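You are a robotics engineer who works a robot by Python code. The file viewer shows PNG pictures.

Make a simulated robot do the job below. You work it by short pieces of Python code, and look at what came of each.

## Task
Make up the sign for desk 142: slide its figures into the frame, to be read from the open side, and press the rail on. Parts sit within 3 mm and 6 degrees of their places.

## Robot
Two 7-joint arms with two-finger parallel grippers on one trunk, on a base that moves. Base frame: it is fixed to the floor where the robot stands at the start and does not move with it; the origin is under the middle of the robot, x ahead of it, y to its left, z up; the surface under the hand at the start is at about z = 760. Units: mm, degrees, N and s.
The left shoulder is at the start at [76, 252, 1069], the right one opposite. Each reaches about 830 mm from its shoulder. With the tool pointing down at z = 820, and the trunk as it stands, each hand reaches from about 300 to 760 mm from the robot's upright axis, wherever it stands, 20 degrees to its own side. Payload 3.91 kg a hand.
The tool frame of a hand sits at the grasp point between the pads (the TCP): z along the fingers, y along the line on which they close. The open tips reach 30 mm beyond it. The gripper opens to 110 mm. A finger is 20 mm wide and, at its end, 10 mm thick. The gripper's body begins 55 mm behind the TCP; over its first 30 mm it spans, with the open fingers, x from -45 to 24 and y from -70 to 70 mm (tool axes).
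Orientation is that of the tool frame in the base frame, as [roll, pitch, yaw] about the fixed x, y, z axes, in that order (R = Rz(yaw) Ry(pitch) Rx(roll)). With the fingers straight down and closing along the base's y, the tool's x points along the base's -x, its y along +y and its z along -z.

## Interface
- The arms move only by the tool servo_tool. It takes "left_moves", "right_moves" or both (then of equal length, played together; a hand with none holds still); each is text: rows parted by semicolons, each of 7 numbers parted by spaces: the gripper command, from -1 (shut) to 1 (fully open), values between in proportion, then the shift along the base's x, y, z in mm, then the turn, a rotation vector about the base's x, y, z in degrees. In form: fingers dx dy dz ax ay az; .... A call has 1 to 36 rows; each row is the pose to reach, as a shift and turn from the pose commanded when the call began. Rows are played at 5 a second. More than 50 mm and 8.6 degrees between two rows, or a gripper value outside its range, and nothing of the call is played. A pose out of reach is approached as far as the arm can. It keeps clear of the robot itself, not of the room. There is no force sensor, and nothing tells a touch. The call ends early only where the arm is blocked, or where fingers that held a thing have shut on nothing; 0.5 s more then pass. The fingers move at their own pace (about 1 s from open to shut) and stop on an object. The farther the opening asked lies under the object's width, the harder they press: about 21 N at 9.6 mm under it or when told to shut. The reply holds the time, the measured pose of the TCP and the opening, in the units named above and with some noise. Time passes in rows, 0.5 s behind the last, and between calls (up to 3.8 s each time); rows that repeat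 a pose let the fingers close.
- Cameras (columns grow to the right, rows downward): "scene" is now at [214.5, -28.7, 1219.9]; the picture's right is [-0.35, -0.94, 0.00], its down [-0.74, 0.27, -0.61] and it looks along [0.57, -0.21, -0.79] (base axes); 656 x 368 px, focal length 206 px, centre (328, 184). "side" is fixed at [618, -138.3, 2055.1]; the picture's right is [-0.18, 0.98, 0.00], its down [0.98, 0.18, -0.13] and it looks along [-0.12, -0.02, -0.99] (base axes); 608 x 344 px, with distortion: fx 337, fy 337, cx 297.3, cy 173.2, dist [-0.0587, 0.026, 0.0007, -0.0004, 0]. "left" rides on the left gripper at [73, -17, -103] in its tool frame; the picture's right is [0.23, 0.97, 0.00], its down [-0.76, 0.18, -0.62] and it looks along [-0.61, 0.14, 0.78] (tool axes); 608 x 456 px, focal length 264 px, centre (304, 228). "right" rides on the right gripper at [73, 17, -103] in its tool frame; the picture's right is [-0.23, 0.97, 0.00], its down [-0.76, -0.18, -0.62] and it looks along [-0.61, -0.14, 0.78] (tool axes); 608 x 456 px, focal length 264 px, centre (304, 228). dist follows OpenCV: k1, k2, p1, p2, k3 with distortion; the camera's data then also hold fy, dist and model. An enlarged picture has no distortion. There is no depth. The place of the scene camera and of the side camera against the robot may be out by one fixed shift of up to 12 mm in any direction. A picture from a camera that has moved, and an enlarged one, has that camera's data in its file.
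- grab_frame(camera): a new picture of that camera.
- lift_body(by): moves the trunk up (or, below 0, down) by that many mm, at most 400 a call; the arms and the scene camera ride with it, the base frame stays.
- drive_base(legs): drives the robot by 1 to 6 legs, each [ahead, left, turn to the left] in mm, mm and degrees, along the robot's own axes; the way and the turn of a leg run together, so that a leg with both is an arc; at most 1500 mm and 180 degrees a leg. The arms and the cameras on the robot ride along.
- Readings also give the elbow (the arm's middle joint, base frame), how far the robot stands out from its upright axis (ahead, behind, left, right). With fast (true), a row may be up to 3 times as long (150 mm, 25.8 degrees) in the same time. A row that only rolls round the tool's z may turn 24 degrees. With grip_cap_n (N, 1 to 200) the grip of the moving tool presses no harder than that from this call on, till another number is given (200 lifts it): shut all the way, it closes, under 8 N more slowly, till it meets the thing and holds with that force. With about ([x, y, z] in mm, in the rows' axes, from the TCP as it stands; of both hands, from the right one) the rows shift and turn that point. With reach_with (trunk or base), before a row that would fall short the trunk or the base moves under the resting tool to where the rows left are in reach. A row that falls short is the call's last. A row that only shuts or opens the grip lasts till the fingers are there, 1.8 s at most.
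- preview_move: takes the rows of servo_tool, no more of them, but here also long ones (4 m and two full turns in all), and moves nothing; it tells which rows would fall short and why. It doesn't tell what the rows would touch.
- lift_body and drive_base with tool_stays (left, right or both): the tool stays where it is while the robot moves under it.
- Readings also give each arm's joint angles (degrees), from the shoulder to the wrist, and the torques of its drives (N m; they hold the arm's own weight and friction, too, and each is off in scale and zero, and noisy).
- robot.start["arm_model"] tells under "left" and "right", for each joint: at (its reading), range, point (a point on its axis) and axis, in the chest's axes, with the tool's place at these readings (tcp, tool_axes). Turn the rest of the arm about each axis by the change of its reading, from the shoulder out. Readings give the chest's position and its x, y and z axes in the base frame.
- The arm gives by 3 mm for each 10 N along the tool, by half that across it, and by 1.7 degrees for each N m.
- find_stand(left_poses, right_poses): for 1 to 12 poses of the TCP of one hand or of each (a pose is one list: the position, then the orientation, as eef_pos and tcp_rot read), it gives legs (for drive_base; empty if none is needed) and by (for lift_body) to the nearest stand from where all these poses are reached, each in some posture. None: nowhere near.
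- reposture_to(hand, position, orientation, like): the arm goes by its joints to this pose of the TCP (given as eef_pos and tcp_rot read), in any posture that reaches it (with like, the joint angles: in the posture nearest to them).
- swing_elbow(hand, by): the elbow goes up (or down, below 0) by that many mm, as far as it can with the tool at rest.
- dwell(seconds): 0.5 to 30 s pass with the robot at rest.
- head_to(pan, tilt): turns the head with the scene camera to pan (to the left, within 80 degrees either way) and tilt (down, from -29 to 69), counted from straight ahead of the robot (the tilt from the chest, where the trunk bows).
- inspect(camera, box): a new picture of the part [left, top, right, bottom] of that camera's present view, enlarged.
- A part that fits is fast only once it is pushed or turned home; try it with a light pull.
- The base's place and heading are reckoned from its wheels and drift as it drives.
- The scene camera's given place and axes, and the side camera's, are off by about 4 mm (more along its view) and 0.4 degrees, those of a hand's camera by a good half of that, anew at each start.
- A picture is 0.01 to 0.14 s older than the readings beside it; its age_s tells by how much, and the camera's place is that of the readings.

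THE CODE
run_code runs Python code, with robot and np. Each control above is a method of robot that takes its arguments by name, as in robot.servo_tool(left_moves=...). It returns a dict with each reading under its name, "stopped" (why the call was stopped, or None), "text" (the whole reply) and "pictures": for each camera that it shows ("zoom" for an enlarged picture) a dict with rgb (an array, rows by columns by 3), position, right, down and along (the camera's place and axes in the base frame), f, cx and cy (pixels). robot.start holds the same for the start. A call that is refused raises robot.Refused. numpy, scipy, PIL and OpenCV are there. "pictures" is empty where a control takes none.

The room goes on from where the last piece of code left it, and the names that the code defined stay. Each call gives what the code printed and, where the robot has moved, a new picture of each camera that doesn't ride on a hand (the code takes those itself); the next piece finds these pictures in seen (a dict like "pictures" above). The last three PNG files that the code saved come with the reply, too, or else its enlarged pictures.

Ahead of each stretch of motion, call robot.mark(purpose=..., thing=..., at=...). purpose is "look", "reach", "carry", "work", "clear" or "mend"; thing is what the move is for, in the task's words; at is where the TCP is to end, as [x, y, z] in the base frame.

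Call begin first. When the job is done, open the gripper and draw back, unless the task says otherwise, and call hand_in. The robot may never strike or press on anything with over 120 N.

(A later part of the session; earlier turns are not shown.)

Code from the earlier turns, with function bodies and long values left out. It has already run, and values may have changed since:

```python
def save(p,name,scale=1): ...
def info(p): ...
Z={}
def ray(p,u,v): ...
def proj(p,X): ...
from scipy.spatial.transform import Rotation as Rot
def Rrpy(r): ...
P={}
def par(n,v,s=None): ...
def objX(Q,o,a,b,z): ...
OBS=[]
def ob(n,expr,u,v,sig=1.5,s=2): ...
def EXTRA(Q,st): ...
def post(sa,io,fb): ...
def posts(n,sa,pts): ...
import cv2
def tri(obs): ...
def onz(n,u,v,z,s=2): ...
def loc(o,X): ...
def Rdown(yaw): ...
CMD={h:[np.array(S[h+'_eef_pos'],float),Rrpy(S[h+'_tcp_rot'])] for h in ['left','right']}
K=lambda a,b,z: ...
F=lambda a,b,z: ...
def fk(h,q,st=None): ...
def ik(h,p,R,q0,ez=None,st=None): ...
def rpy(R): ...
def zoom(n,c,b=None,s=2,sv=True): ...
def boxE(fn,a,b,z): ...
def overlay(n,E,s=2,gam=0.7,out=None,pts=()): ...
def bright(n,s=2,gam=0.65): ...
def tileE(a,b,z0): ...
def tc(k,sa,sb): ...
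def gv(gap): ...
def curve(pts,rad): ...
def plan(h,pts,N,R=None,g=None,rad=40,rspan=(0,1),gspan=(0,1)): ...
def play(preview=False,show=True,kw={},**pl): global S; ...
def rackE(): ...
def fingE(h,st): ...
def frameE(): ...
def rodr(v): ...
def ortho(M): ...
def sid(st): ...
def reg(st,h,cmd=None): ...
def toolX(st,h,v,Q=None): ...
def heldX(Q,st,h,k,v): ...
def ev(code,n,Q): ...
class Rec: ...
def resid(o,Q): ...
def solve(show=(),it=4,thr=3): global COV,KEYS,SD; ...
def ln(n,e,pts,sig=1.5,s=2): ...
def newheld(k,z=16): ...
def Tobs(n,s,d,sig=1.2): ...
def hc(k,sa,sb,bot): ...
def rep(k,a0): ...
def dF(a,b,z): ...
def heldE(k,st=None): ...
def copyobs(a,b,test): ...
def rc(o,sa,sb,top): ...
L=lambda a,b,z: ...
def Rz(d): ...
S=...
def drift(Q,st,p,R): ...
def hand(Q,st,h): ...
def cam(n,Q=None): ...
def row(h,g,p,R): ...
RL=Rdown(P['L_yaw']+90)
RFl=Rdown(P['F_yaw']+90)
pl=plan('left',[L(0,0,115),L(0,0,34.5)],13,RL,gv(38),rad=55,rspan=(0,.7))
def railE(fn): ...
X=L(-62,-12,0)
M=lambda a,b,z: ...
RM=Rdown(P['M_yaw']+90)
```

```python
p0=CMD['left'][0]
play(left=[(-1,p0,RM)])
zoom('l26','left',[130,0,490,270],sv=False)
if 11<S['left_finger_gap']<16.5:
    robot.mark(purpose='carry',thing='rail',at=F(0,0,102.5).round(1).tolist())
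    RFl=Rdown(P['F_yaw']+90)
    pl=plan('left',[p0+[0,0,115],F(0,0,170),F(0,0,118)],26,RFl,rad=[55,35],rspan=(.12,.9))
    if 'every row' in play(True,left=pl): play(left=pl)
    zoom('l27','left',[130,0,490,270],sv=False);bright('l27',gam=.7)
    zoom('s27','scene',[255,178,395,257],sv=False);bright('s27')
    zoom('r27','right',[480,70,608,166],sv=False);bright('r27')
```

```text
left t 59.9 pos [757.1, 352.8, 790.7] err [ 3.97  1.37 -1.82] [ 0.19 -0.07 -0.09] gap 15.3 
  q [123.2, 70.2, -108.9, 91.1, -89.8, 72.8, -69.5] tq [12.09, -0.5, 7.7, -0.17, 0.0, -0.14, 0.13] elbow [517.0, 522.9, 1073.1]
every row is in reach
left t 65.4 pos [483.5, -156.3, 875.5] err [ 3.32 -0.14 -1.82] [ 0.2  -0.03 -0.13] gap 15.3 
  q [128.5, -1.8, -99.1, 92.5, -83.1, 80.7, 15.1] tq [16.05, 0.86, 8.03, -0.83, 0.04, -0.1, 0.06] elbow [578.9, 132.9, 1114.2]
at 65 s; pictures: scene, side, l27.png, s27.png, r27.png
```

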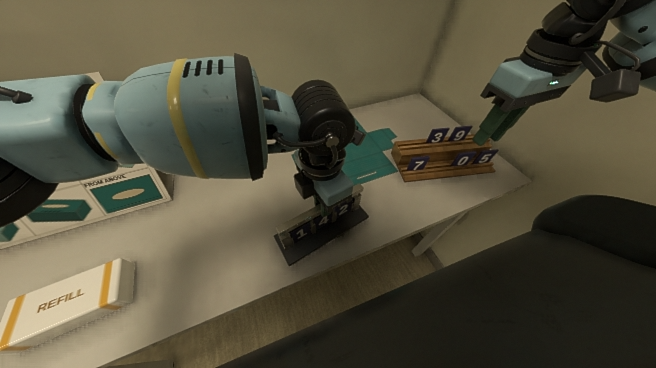

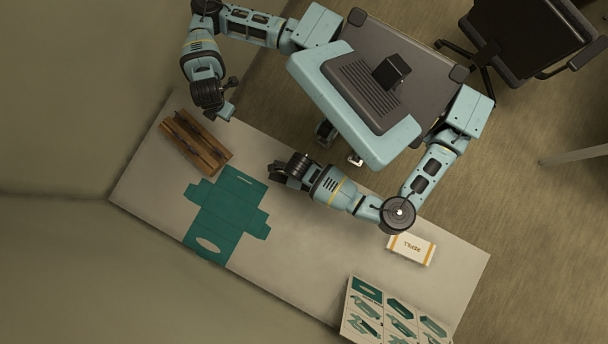

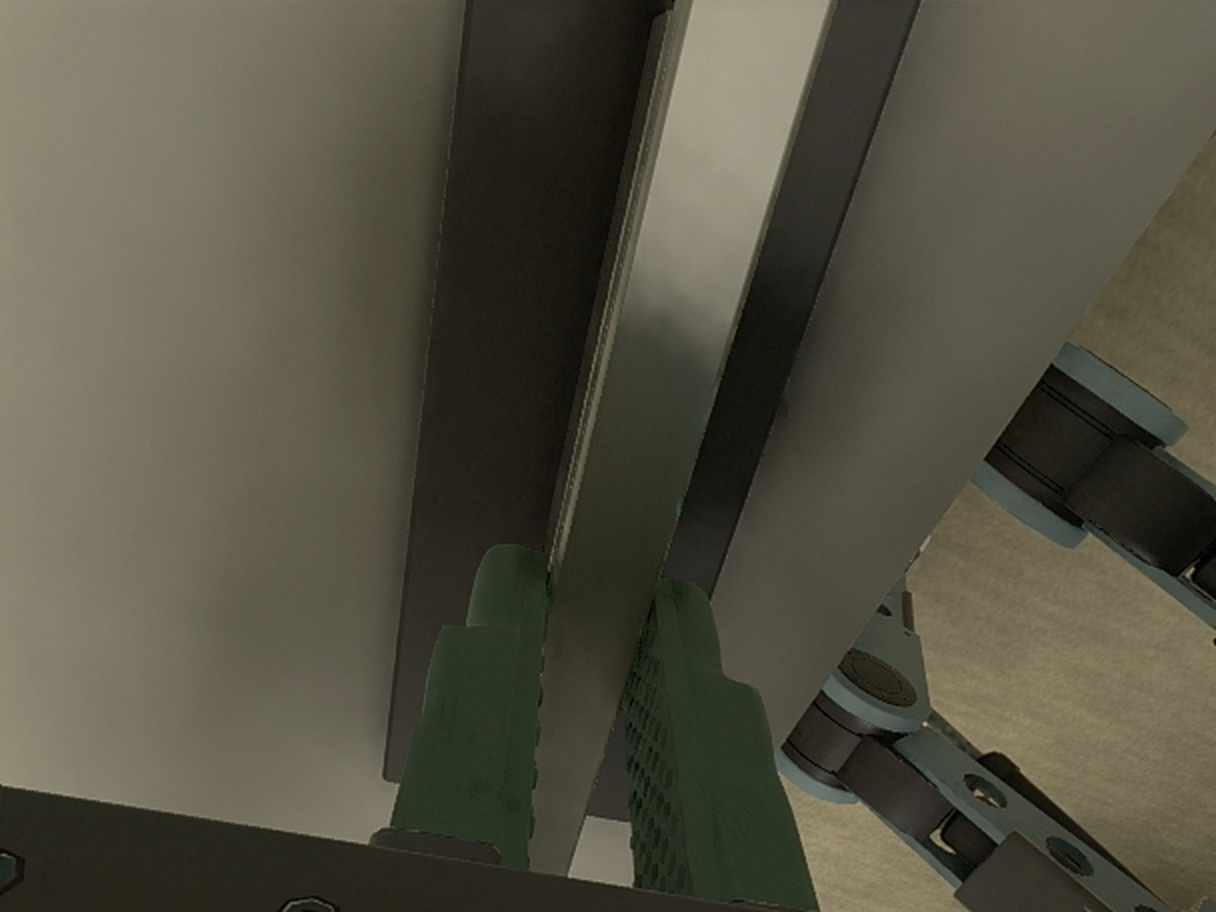

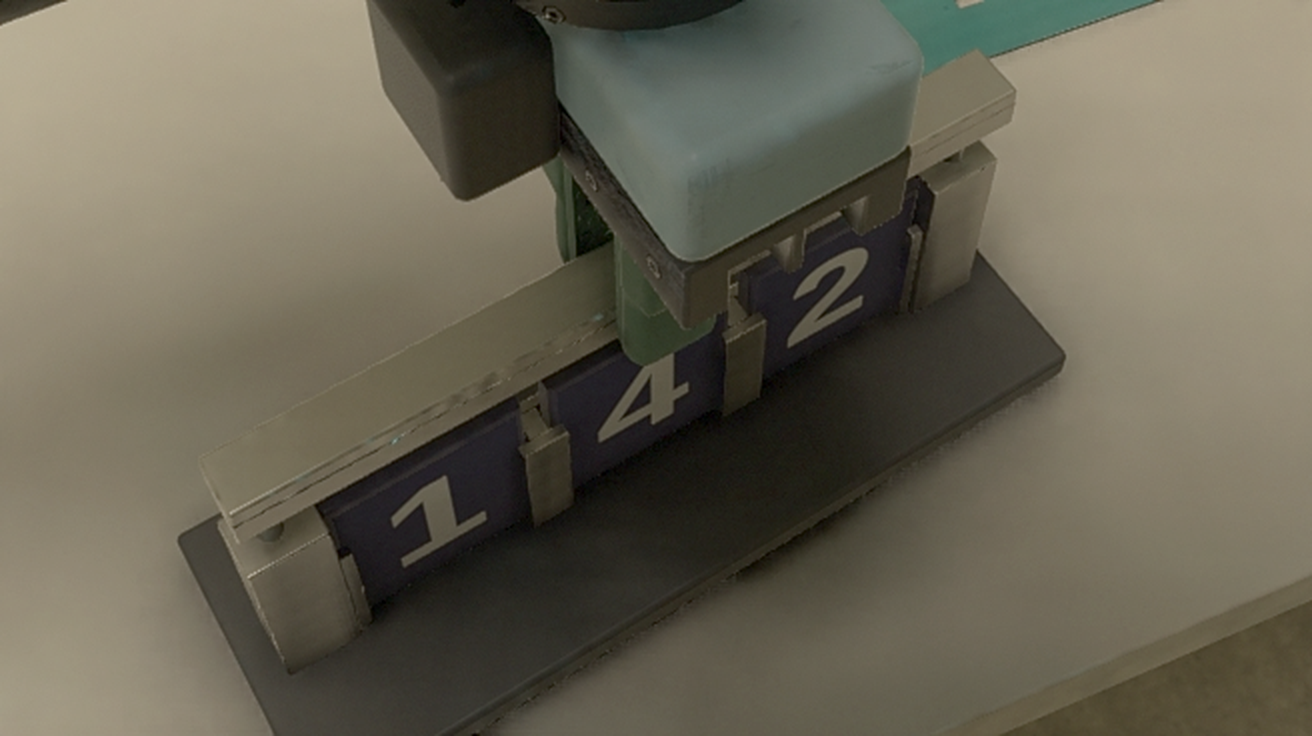

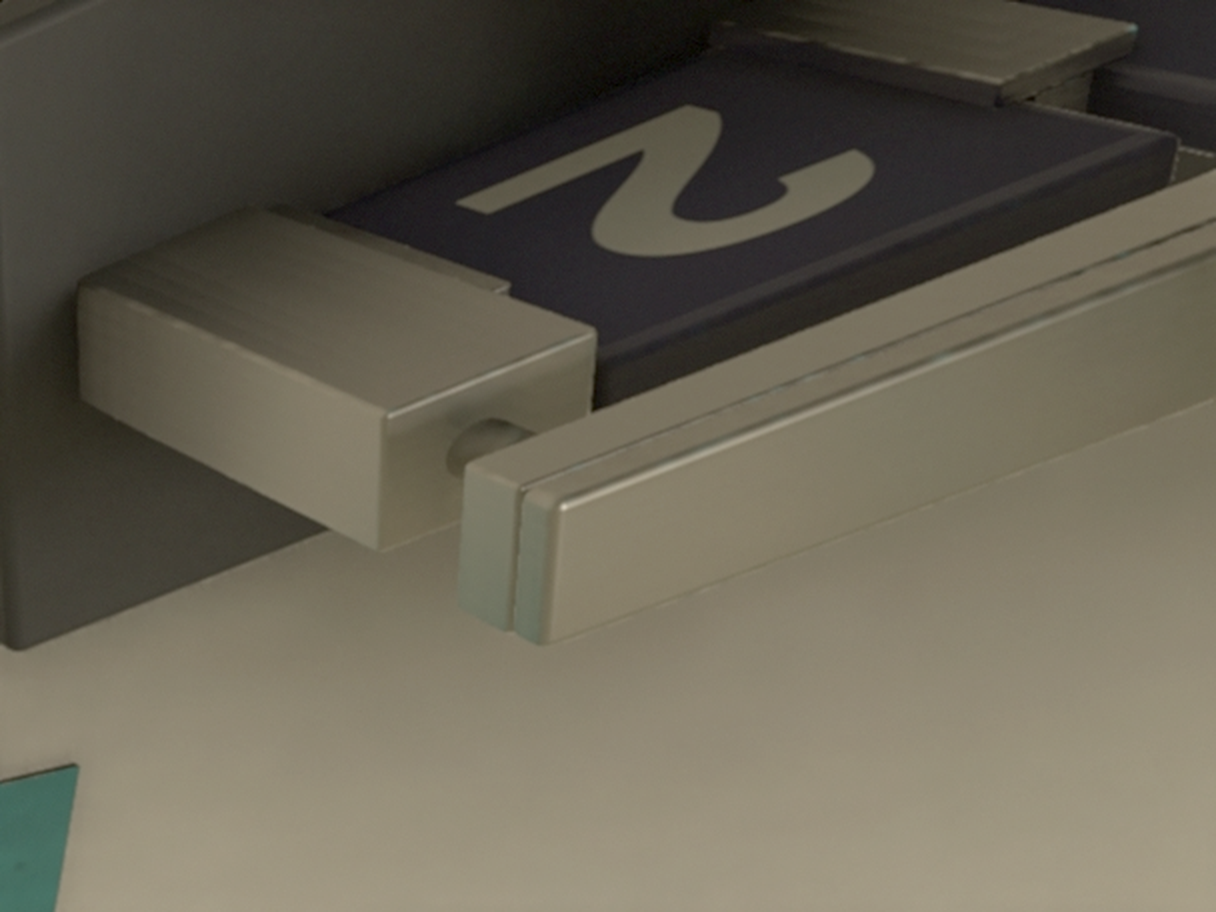

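```python
def crop(n,c,b,s=2,gam=.7,N=4):
    acc=[]
    for i in range(N): zoom(n,c,b,sv=False);acc.append(Z[n]['rgb'].astype(float))
    a=np.mean(acc,0);lo,hi=np.percentile(a,[.5,99.8]);Z[n]['rgb']=np.clip((a-lo)/(hi-lo)*255,0,255).astype(np.uint8);bright(n,s,gam)
crop('s28L','scene',[252,216,322,255],gam=.9)
crop('s28R','scene',[322,180,392,219],gam=.9)
crop('d28','side',[255,150,345,201],gam=.7)
```

```text
at 65 s; pictures: s28L.png, s28R.png, d28.png
```

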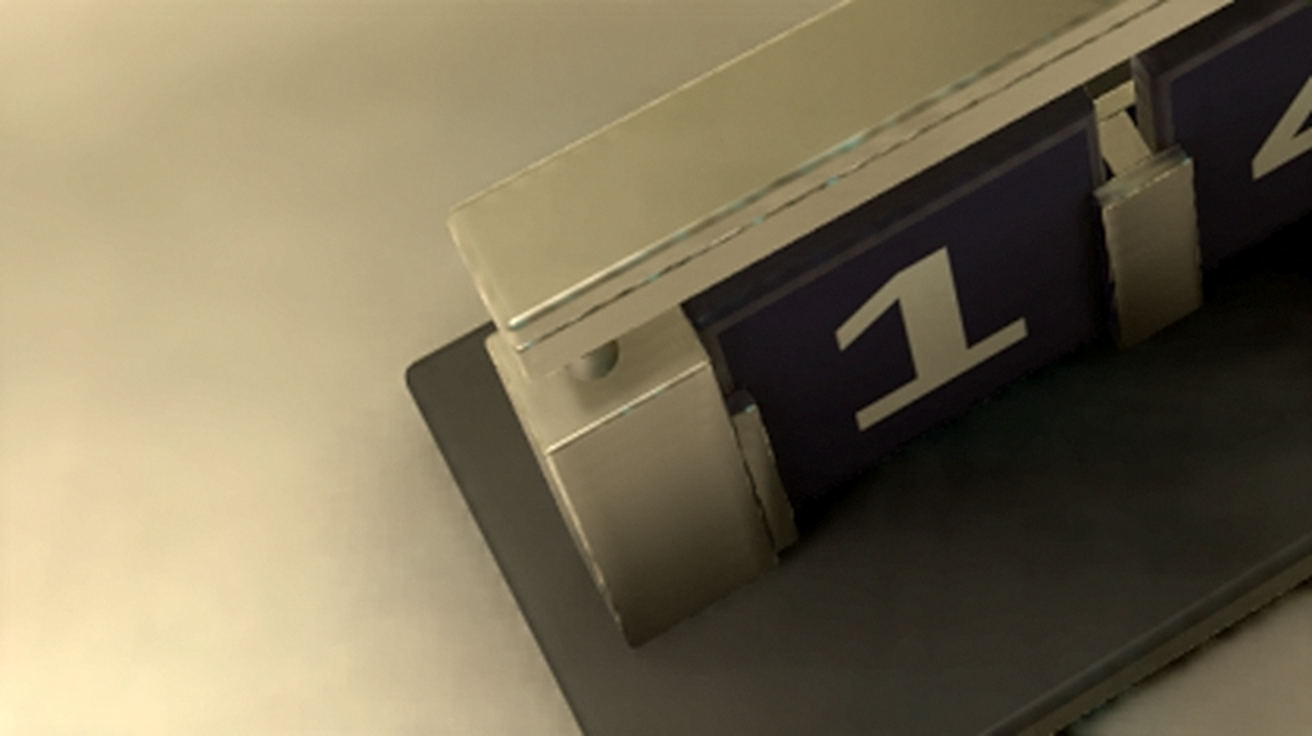

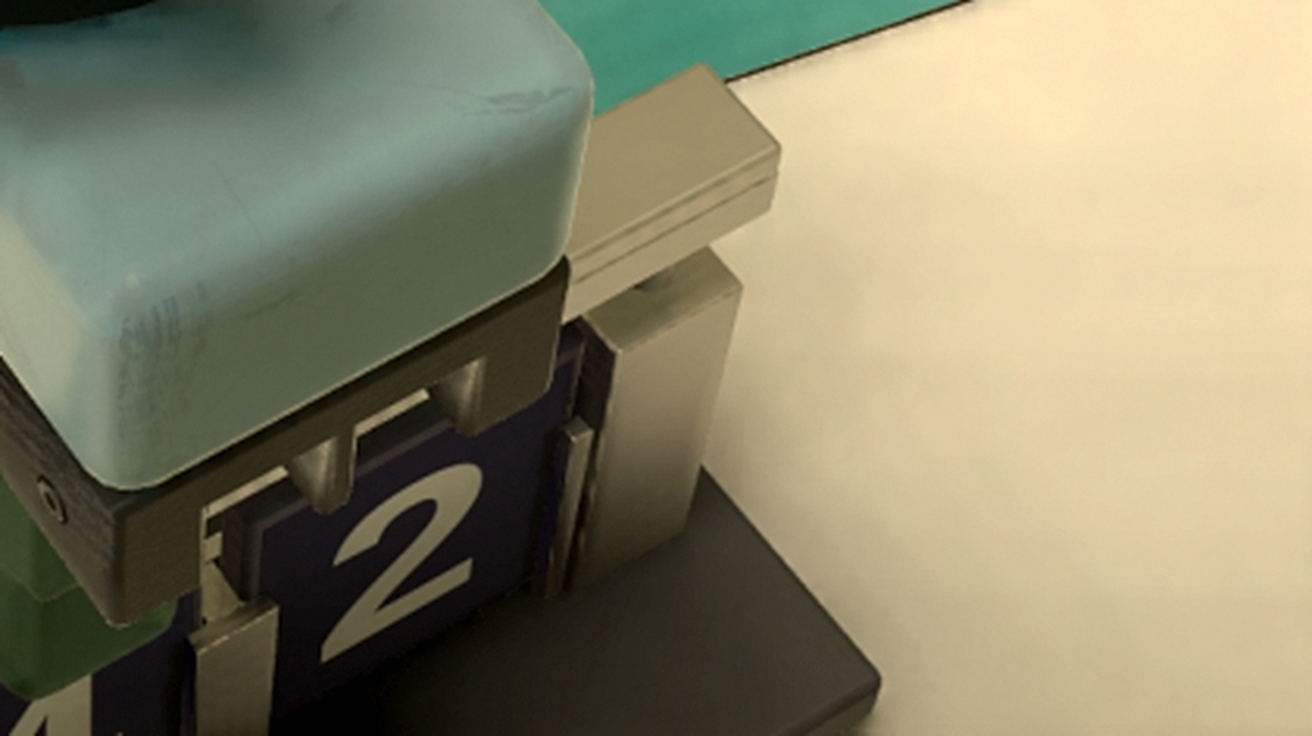

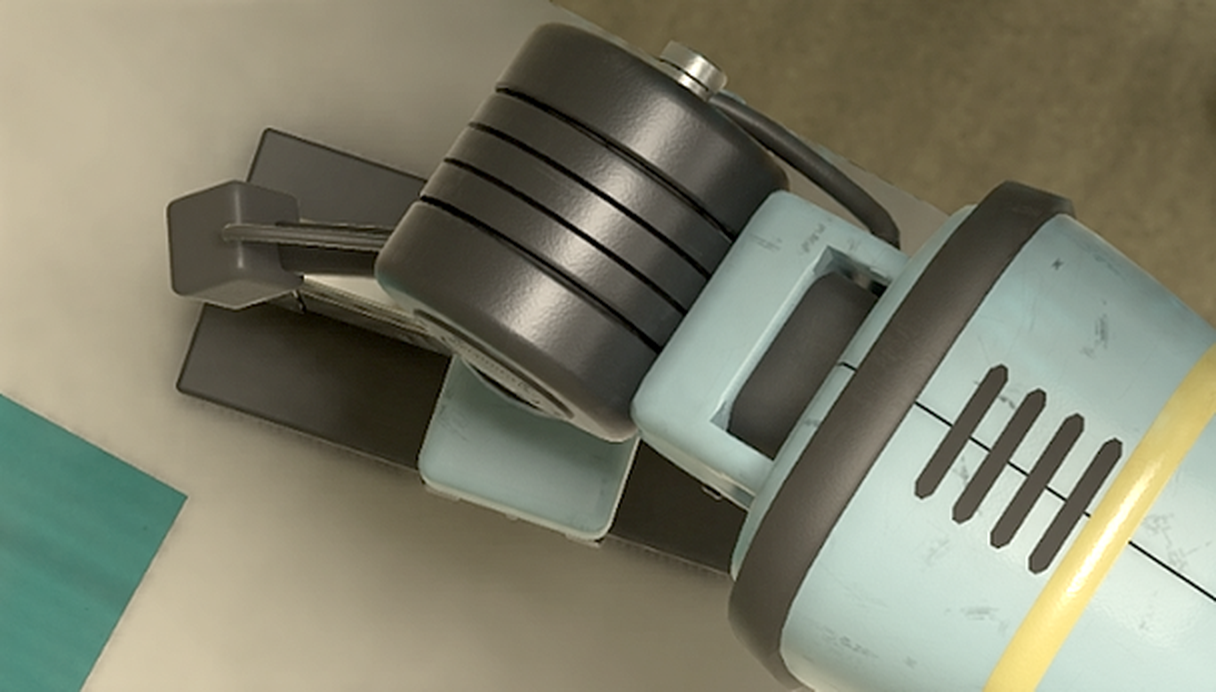

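```python
crop('l28a','left',[255,0,415,120],gam=.6)
crop('l28b','left',[230,125,390,245],gam=.6)
```

```text
at 65 s; pictures: l28a.png, l28b.png
```

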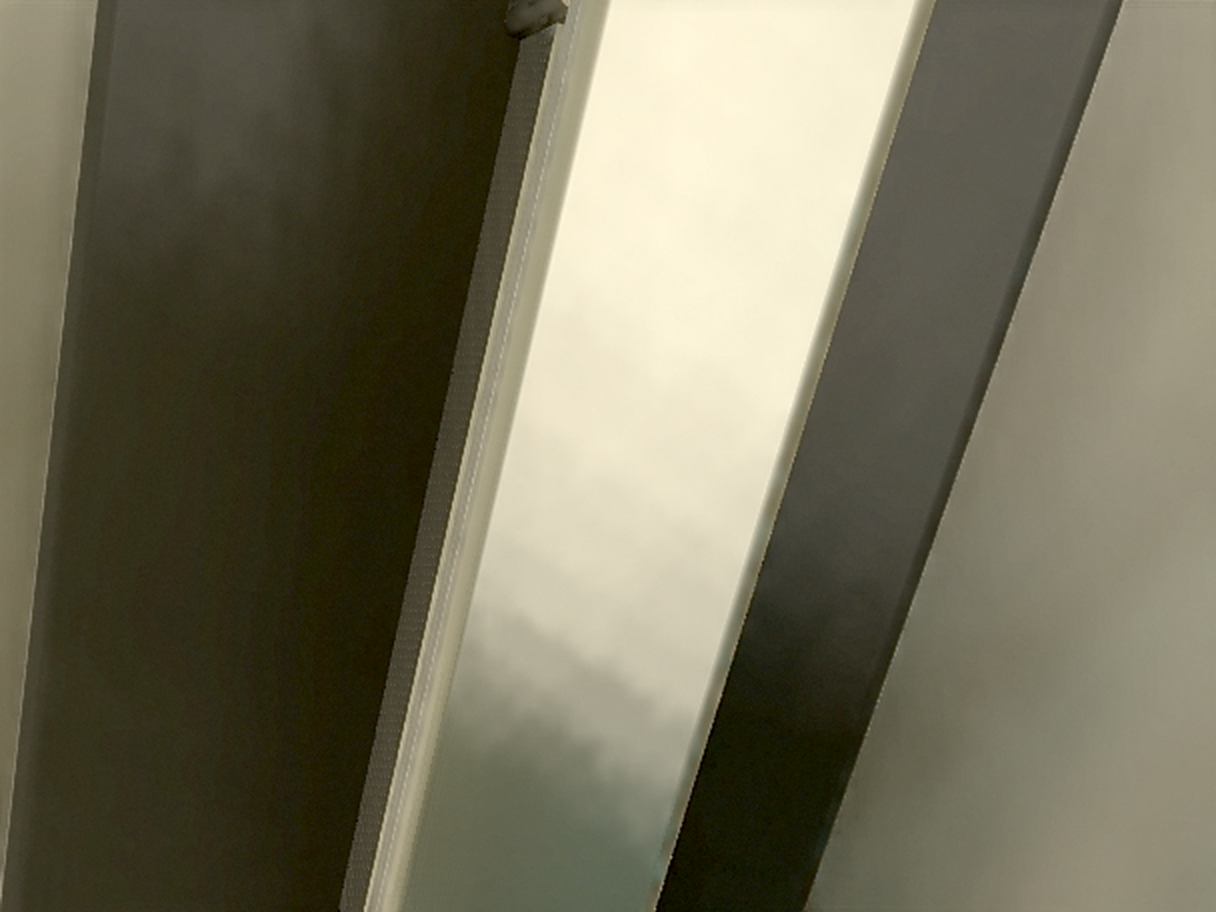

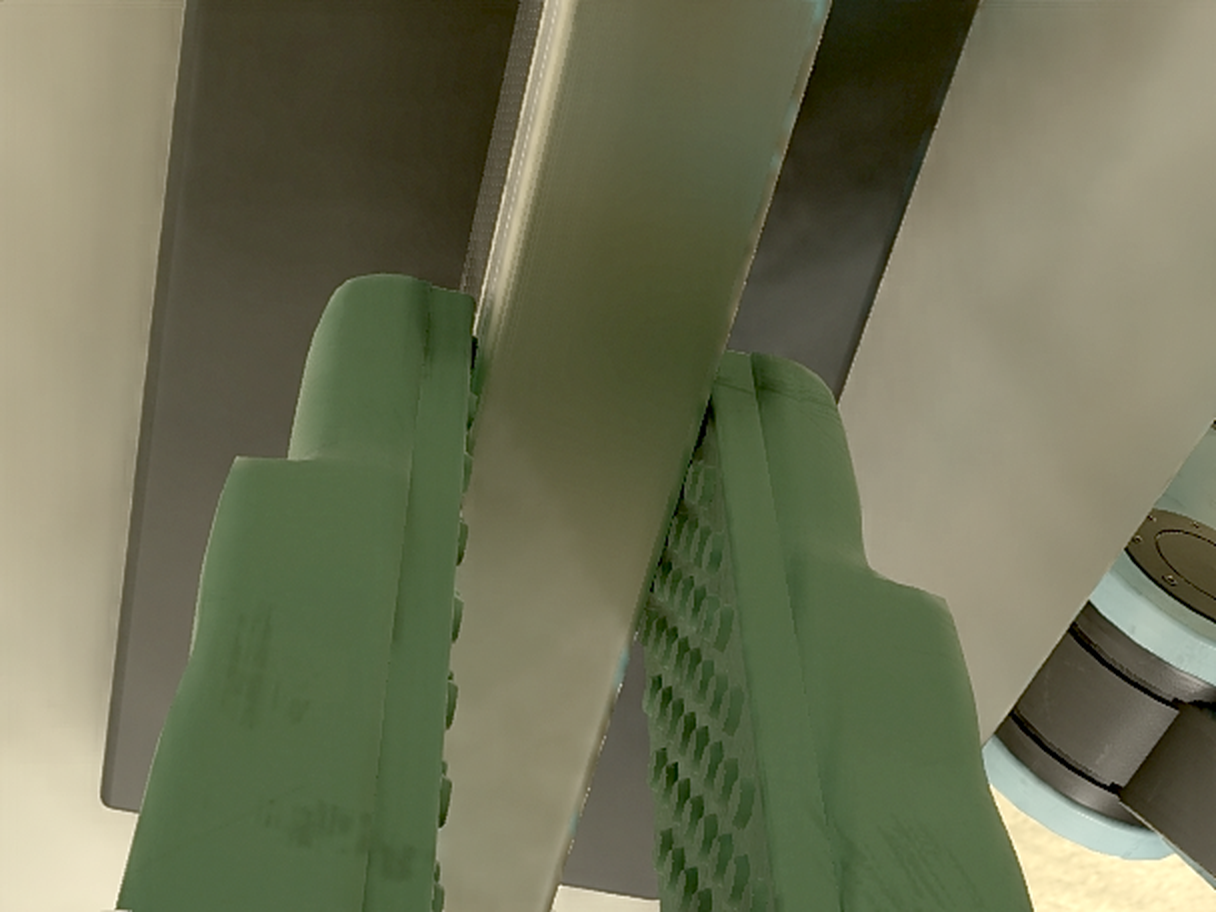

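```python
par('bwf',-40,3);par('bwb',40,3)
BF="F(-60,bwf,hb-1.2),F(60,bwf,hb-1.2)";BB="F(-60,bwb,hb-1.2),F(60,bwb,hb-1.2)"
ln('r4',BF,[(135,2),(407,783)]);ln('r4',BB,[(966,2),(1055,750)]);ln('r6',BF,[(102,2),(398,828)]);ln('r6',BB,[(947,2),(1039,740)])
ln('r16',BF,[(128,2),(404,803)]);ln('r16',BB,[(963,2),(1066,908)]);ln('r17',BF,[(111,2),(399,828)]);ln('r17',BB,[(953,2),(1058,908)])
newheld('hr',19.6);par('hrrz',0,1);par('hrry',0,1)
def hr(sa,sb,top,dz=0): return f"HL('hr',{-sa}*rl,{-sb}*rw,{dz if top else 'rh'})"
ln('l28a',hr(-.6,1,0)+','+hr(.6,1,0),[(557,28),(364,908)],2);ln('l28a',hr(-.6,-1,1,.8)+','+hr(.6,-1,1,.8),[(935,3),(656,908)])
ln('l28b',hr(-.6,1,0)+','+hr(.6,1,0),[(544,3),(476,300)],2);ln('l28b',hr(-.6,-1,1,.8)+','+hr(.6,-1,1,.8),[(831,3),(553,908)])
ln('l28a',BB,[(96,3),(4,880)]);ln('l28a',BF,[(1123,3),(806,908)]);ln('l28b',BB,[(183,3),(100,800)]);ln('l28b',BF,[(980,3),(841,398)])
ln('l28a',"F(-60,wb,hb),F(60,wb,hb)",[(519,40),(339,908)],2)
posts('s28L',1,[(546,455),(711,362),None,(483,338)]);posts('s28R',-1,[(742,283),(616,352),None,None])
for n,L_ in [('s28L',[(1,1,1,444,213),(1,-1,1,508,332),(1,-1,0,528,381)]),('s28R',[(-1,1,1,703,59),(-1,-1,1,783,147),(-1,-1,0,771,209)]),('r27',[(-1,-1,0,466,465),(-1,1,0,458,605),(-1,-1,1,560,503),(-1,1,1,548,648)])]:
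    for sa,sb,t,u,v in L_: ob(n,hr(sa,sb,t),u,v,2.5)
ln('r27',hr(-1,-1,0)+','+hr(1,-1,0),[(595,411),(1212,174)]);ln('r27',hr(-1,1,1,.5)+','+hr(1,1,1,.5),[(1212,402)],2.5)
posts('r27',-1,[(385,416),(597,331),None,(380,552)]);ob('r27',"F(-pa-pw,-pd,hb)",78,283,3);ob('r27',"tp('c1')",78,765,3)
Tobs('r27',-1,{'lf-':(1002,82),'lf+':(1138,27),'lb-':(997,106)},2)
solve(['hr','rl','rw','rh','bw','p','hp','hg'],it=4)
def repr_():
    e=[loc('F',heldX(P,S,'left','hr',[-sa*P['pga'],0,P['rh']])) for sa in (1,-1)];c=(e[0]+e[1])/2
    up=loc('F',heldX(P,S,'left','hr',[0,0,P['rh']-100]))-c
    print('sockets',e,'centre',c,'yaw err',np.degrees((e[0][1]-e[1][1])/184.2),'tilt',np.degrees((e[0][2]-e[1][2])/184.2),'up',up,'hand',loc('F',hand(P,S,'left')[0]),'cmd',loc('F',CMD['left'][0]))
    return c,e
c,e=repr_()
```

```text
rms 0.6992967549482996
bwb=39.69±0.10, bwf=-39.50±0.11, hg=77.29±0.32, hp=70.25±0.28, hrrx=1.05±0.37, hrry=0.15±0.15, hrrz=-0.03±0.08, hrx=-0.03±0.70, hry=-0.15±0.12, hrz=17.81±0.71, pa=91.24±0.08, pd=7.60±0.03, pga=92.07±0.10, pw=9.48±0.03, rh=12.95±0.17, rl=100.68±0.11, rw=7.83±0.04
sockets [array([90.7 ,  0.98, 85.37]), array([-93.44,   0.21,  85.18])] centre [-1.37  0.59 85.28] yaw err 0.23924236358774165 tilt 0.05924348835309785 up [-0.1  -1.98 99.98] hand [ -1.48   0.16 116.03] cmd [ -0.02   0.01 118.3 ]
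at 65 s; pictures: none, as the robot has not moved
```

```python
RFl=Rz(.22)@CMD['left'][1]
play(left=plan('left',[CMD['left'][0]+dF(1.2,-.5,-6.5)],3,RFl))
crop('s29L','scene',[252,216,322,255],gam=.9)
crop('l29a','left',[250,0,410,120],gam=.6)
crop('r29','right',[480,70,608,166],gam=.9)
```

```text
left t 66.4 pos [483.8, -153.3, 871.1] err [3.96 1.6  0.28] [ 0.4  -0.05  0.15] gap 15.3 
  q [128.0, -1.6, -99.7, 92.8, -83.7, 80.2, 15.8] tq [15.95, 0.79, 8.05, -1.02, 0.0, -0.14, 0.1] elbow [574.8, 135.4, 1108.3]
at 66 s; pictures: scene, side, s29L.png, l29a.png, r29.png
```

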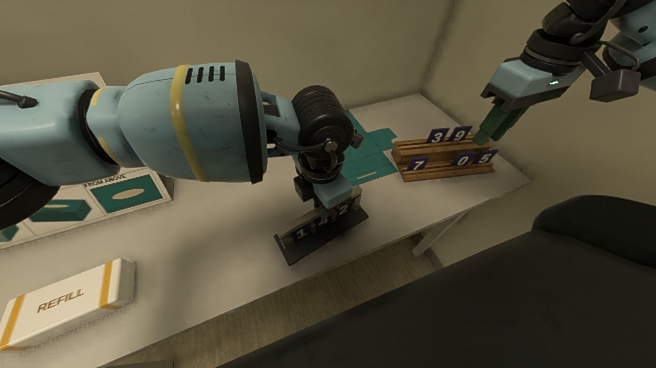

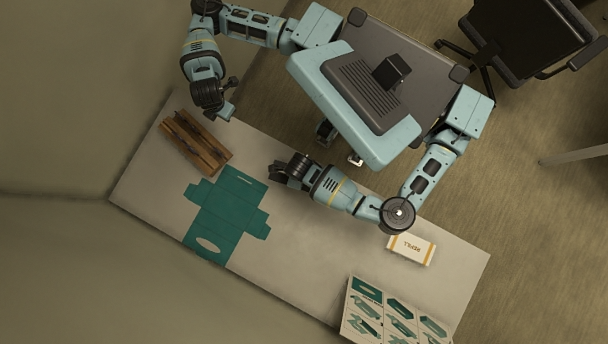

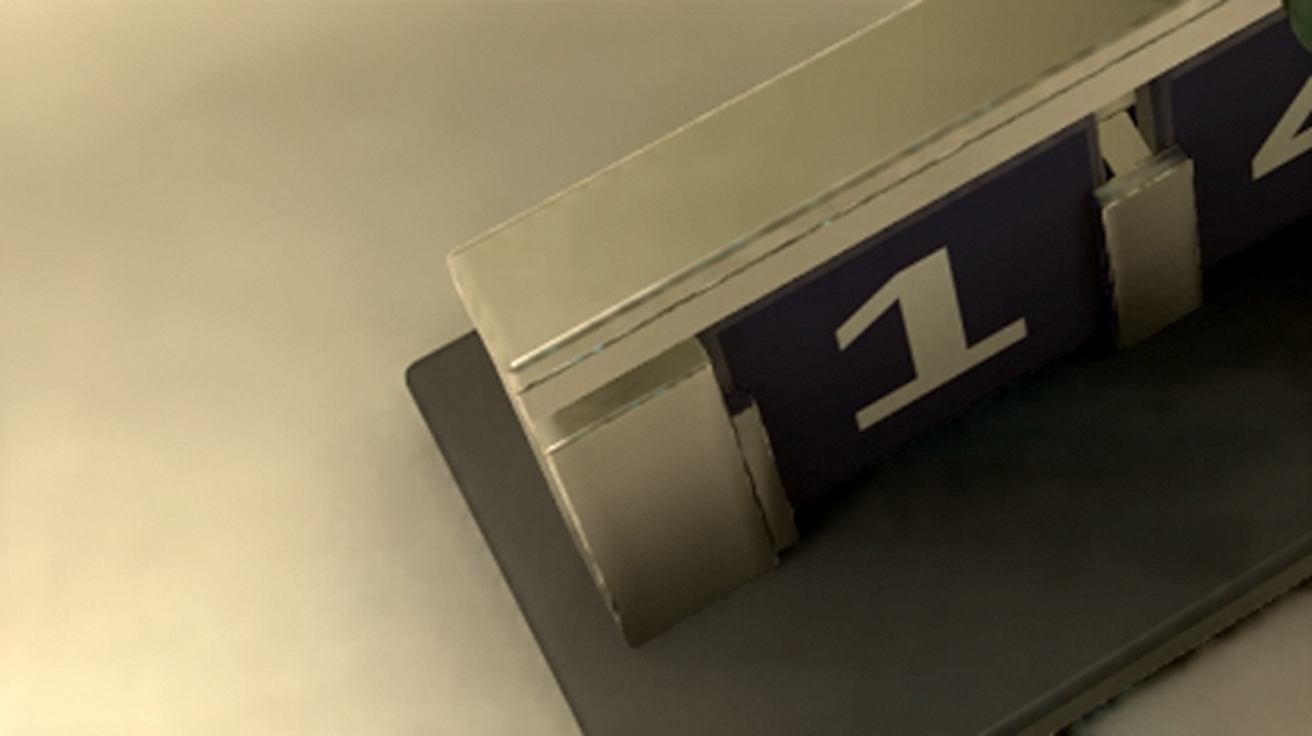

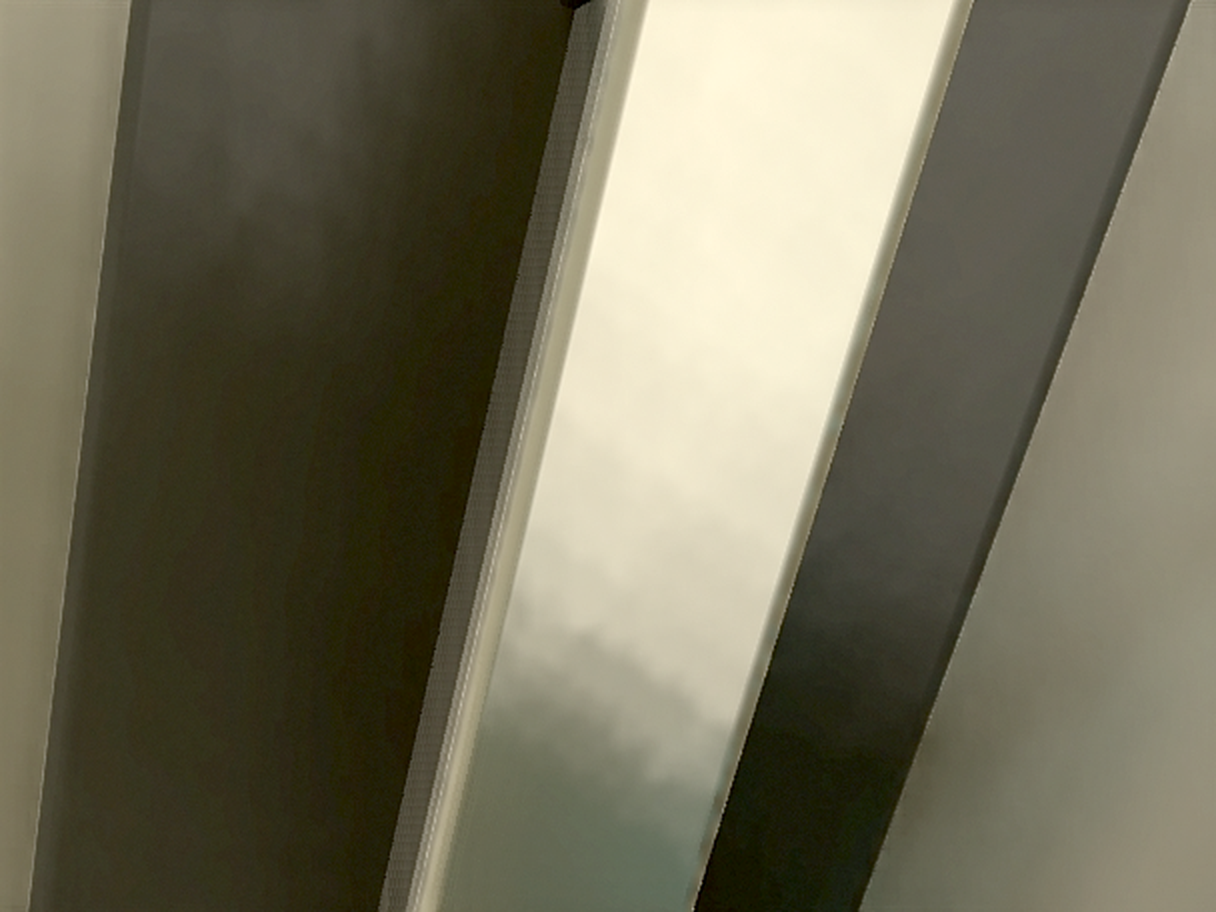

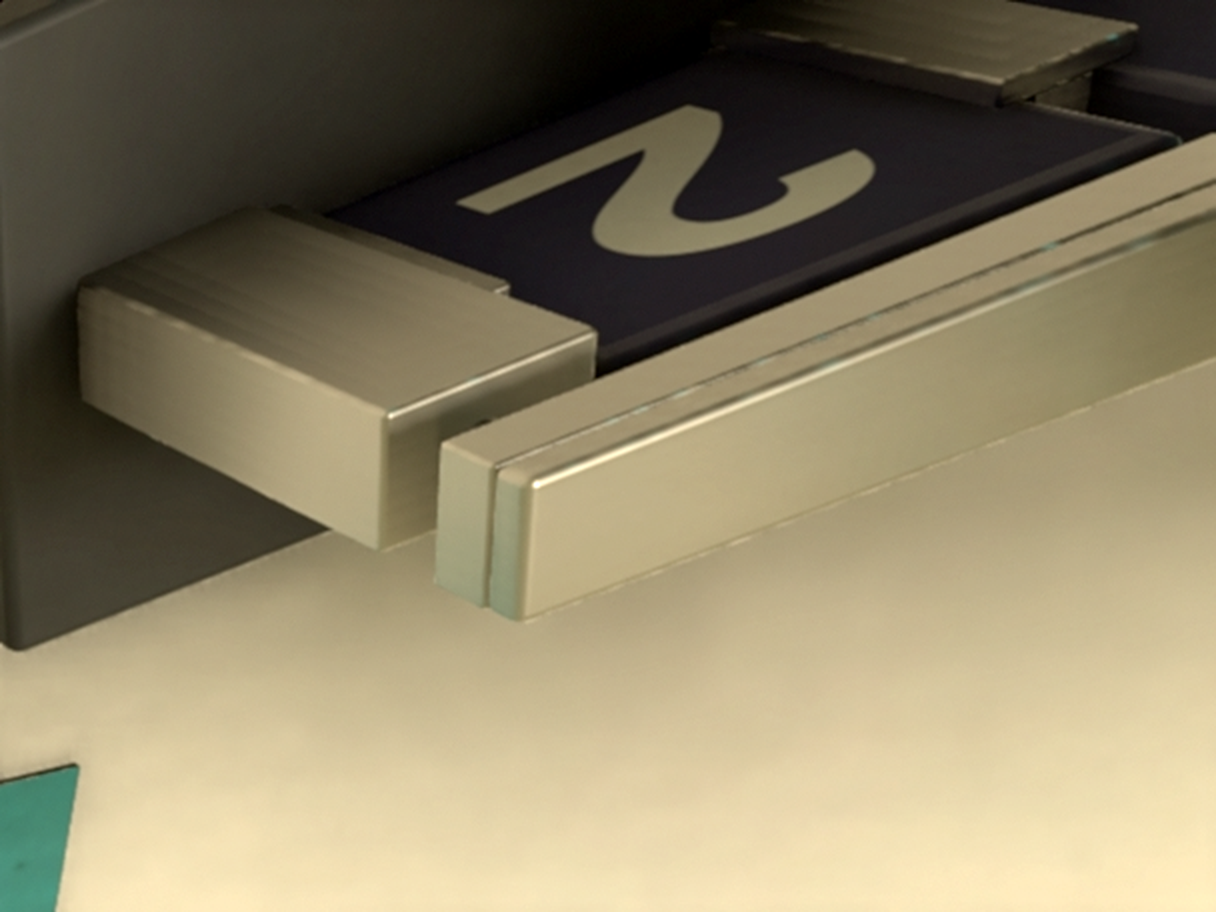

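```python
crop('s29R','scene',[322,180,392,219],gam=.9)
crop('l29b','left',[230,125,390,245],gam=.6)
```

```text
at 66 s; pictures: s29R.png, l29b.png
```

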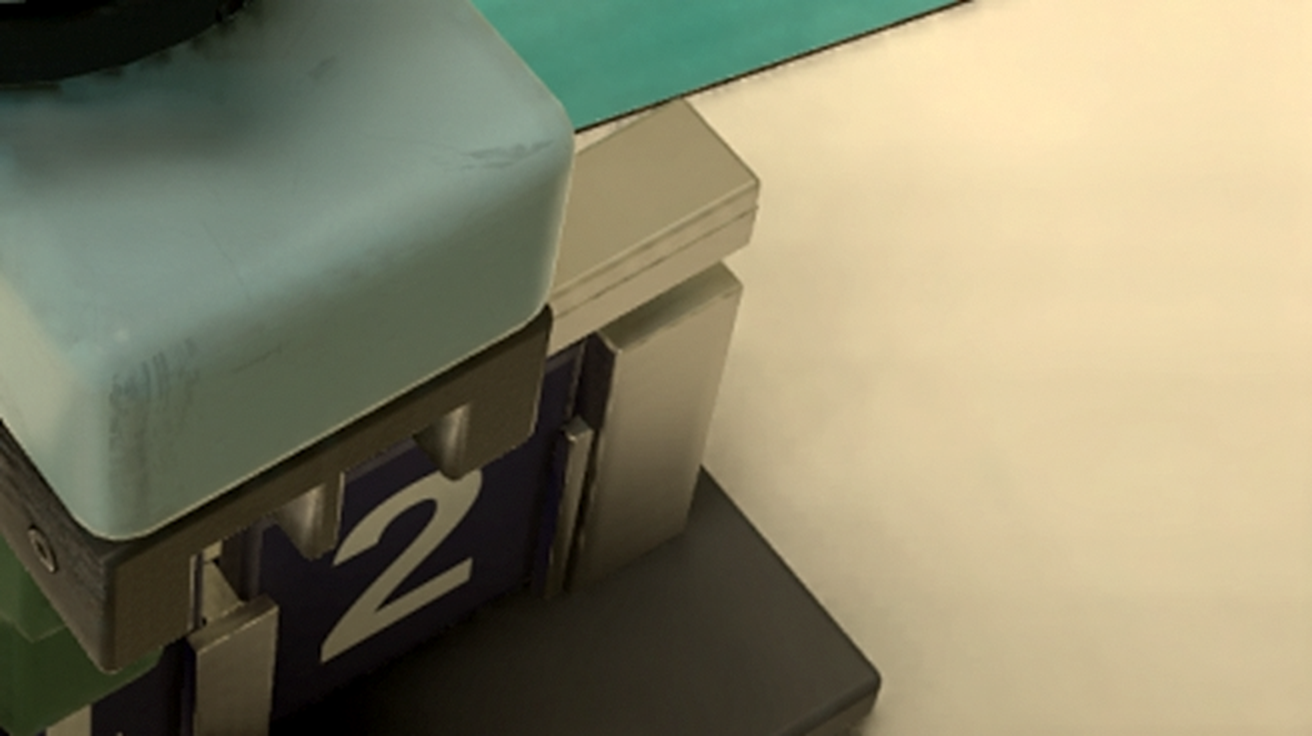

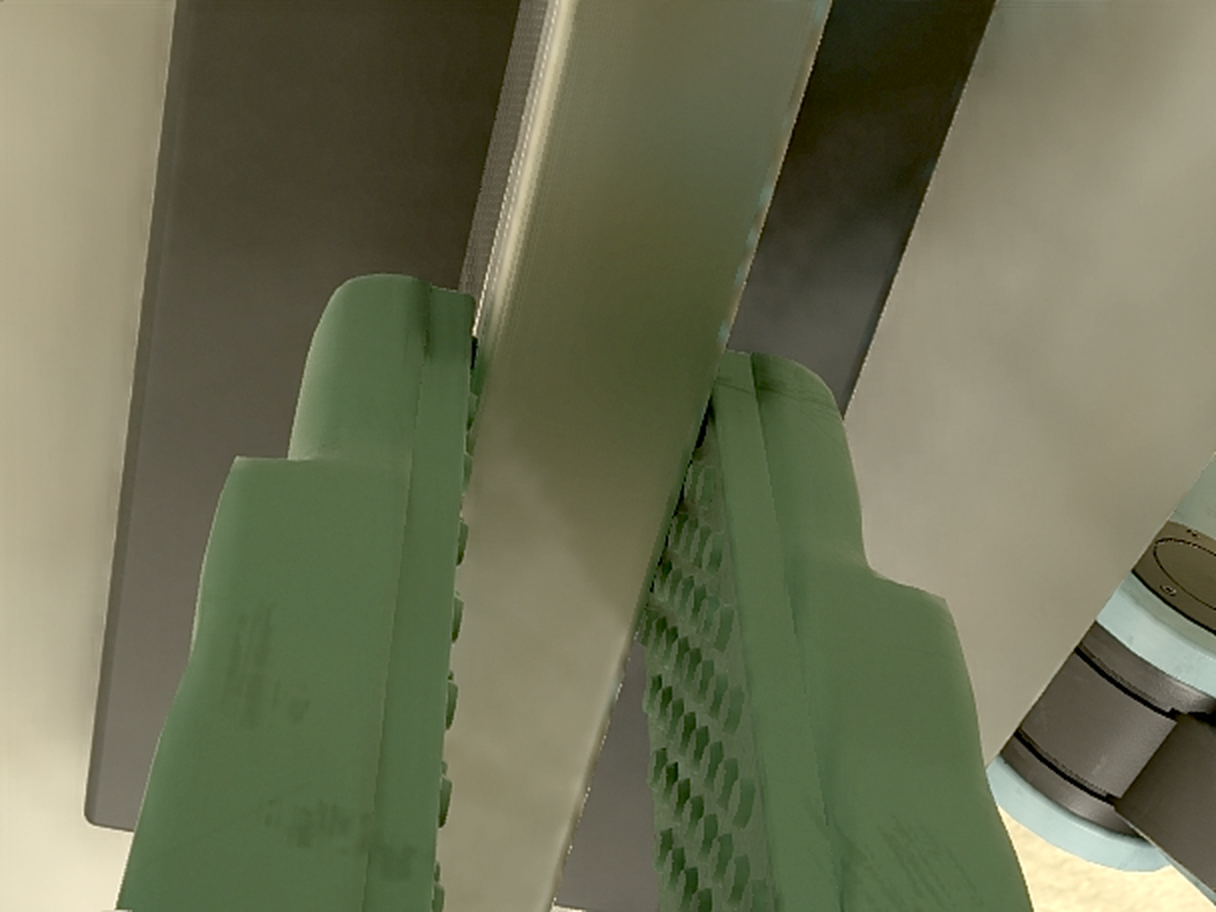

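```python
EB=hr(-.6,1,0)+','+hr(.6,1,0);EF=hr(-.6,-1,1,.8)+','+hr(.6,-1,1,.8);WT="F(-60,wb,hw),F(60,wb,hw)"
OBS[:]=[o for o in OBS if o[1]!=EB]
ln('l28a',EB,[(567,28),(374,908)],2.5);ln('l28b',EB,[(552,3),(481,310)],2.5);ln('l28a',WT,[(557,28),(364,908)],2);ln('l28b',WT,[(544,3),(476,300)],2)
ln('l29a',EF,[(973,3),(694,908)]);ln('l29b',EF,[(831,3),(553,908)])
ln('l29a',BB,[(129,3),(30,905)]);ln('l29a',BF,[(1189,3),(859,908)]);ln('l29b',BB,[(173,3),(85,812)]);ln('l29b',BF,[(996,3),(845,416)])
ln('l29a',"F(-60,wb,hb),F(60,wb,hb)",[(568,12),(379,908)],2)
for a,b in [('s28L','s29L'),('s28R','s29R'),('r27','r29')]: copyobs(a,b,lambda e:'HL' not in e)
for n,L_ in [('s29L',[(1,1,1,443,257),(1,-1,1,507,374)]),('s29R',[(-1,1,1,683,95),(-1,-1,1,762,182),(-1,-1,0,750,243)]),('r29',[(-1,-1,0,441,443),(-1,1,0,434,582),(-1,-1,1,533,481),(-1,1,1,523,625)])]:
    for sa,sb,t,u,v in L_: ob(n,hr(sa,sb,t),u,v,2.5)
ln('r29',hr(-1,-1,0)+','+hr(1,-1,0),[(597,379),(1212,133)]);ln('r29',hr(-1,1,1,.5)+','+hr(1,1,1,.5),[(1212,358)],2.5)
ln('s29L',hr(-1,-1,0)+','+hr(1,-1,0),[(697,335),(1280,13)],2);ln('s28L',hr(-1,-1,0)+','+hr(1,-1,0),[(681,304),(1230,2)],2)
solve(['hr','rl','rw','rh','bw','p','hp','hg'],it=4);c,e=repr_()
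```

```text
rms 0.6997361491450292
bwb=39.71±0.10, bwf=-39.57±0.11, hg=77.31±0.31, hp=70.28±0.27, hrrx=0.25±0.32, hrry=0.19±0.11, hrrz=-0.06±0.07, hrx=0.51±0.55, hry=0.07±0.12, hrz=18.29±0.68, pa=91.23±0.07, pd=7.61±0.03, pga=92.07±0.10, pw=9.50±0.02, rh=13.01±0.14, rl=100.72±0.10, rw=7.72±0.04
sockets [array([92.38, -0.47, 79.11]), array([-91.75,   0.36,  78.81])] centre [ 0.32 -0.06 78.96] yaw err -0.2581420187072604 tilt 0.09175403732953762 up [ -0.16  -0.49 100.  ] hand [  0.71  -0.07 110.26] cmd [  1.19  -0.48 111.74]
at 66 s; pictures: none, as the robot has not moved
```

```python
robot.mark(purpose='work',thing='rail',at=F(0,0,101.5).round(1).tolist())
S29=S;p29=CMD['left'][0].copy();RFl=Rz(-.16)@CMD['left'][1]
play(left=[(-1,p29+dF(-.25,0,z),RFl) for z in [-.6,-1.8,-3.2,-5,-7,-9,-11]])
def force(st,st0,h='left'):
    q=np.array(st[h+'_joint angles']);J=np.array([(fk(h,q+np.eye(7)[i]*.1,st)[0]-fk(h,q,st)[0])/np.radians(.1)/1000 for i in range(7)])
    dt=np.array(st[h+'_joint torques'])-st0[h+'_joint torques'];w=1/np.array([.6,.6,.3,.3,.08,.08,.05])
    return np.linalg.lstsq(J*w[:,None],dt*w,rcond=None)[0]
print('force on the world',force(S,S29))
crop('s30','scene',[255,178,395,257],gam=.8)
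crop('l30b','left',[230,125,390,245],gam=.6)
crop('r30','right',[480,70,608,166],gam=.9)
```

```text
left t 68.1 pos [483.5, -153.9, 861.3] err [3.69 1.25 1.48] [ 0.28 -0.14  0.21] gap 15.3 
  q [127.9, -1.9, -101.1, 92.7, -83.9, 78.6, 15.9] tq [13.89, 0.87, 6.79, -1.12, 0.01, -0.33, 0.0] elbow [574.0, 136.1, 1107.5]
force on the world [-0.24 -0.92 -4.76]
at 68 s; pictures: scene, side, s30.png, l30b.png, r30.png
```

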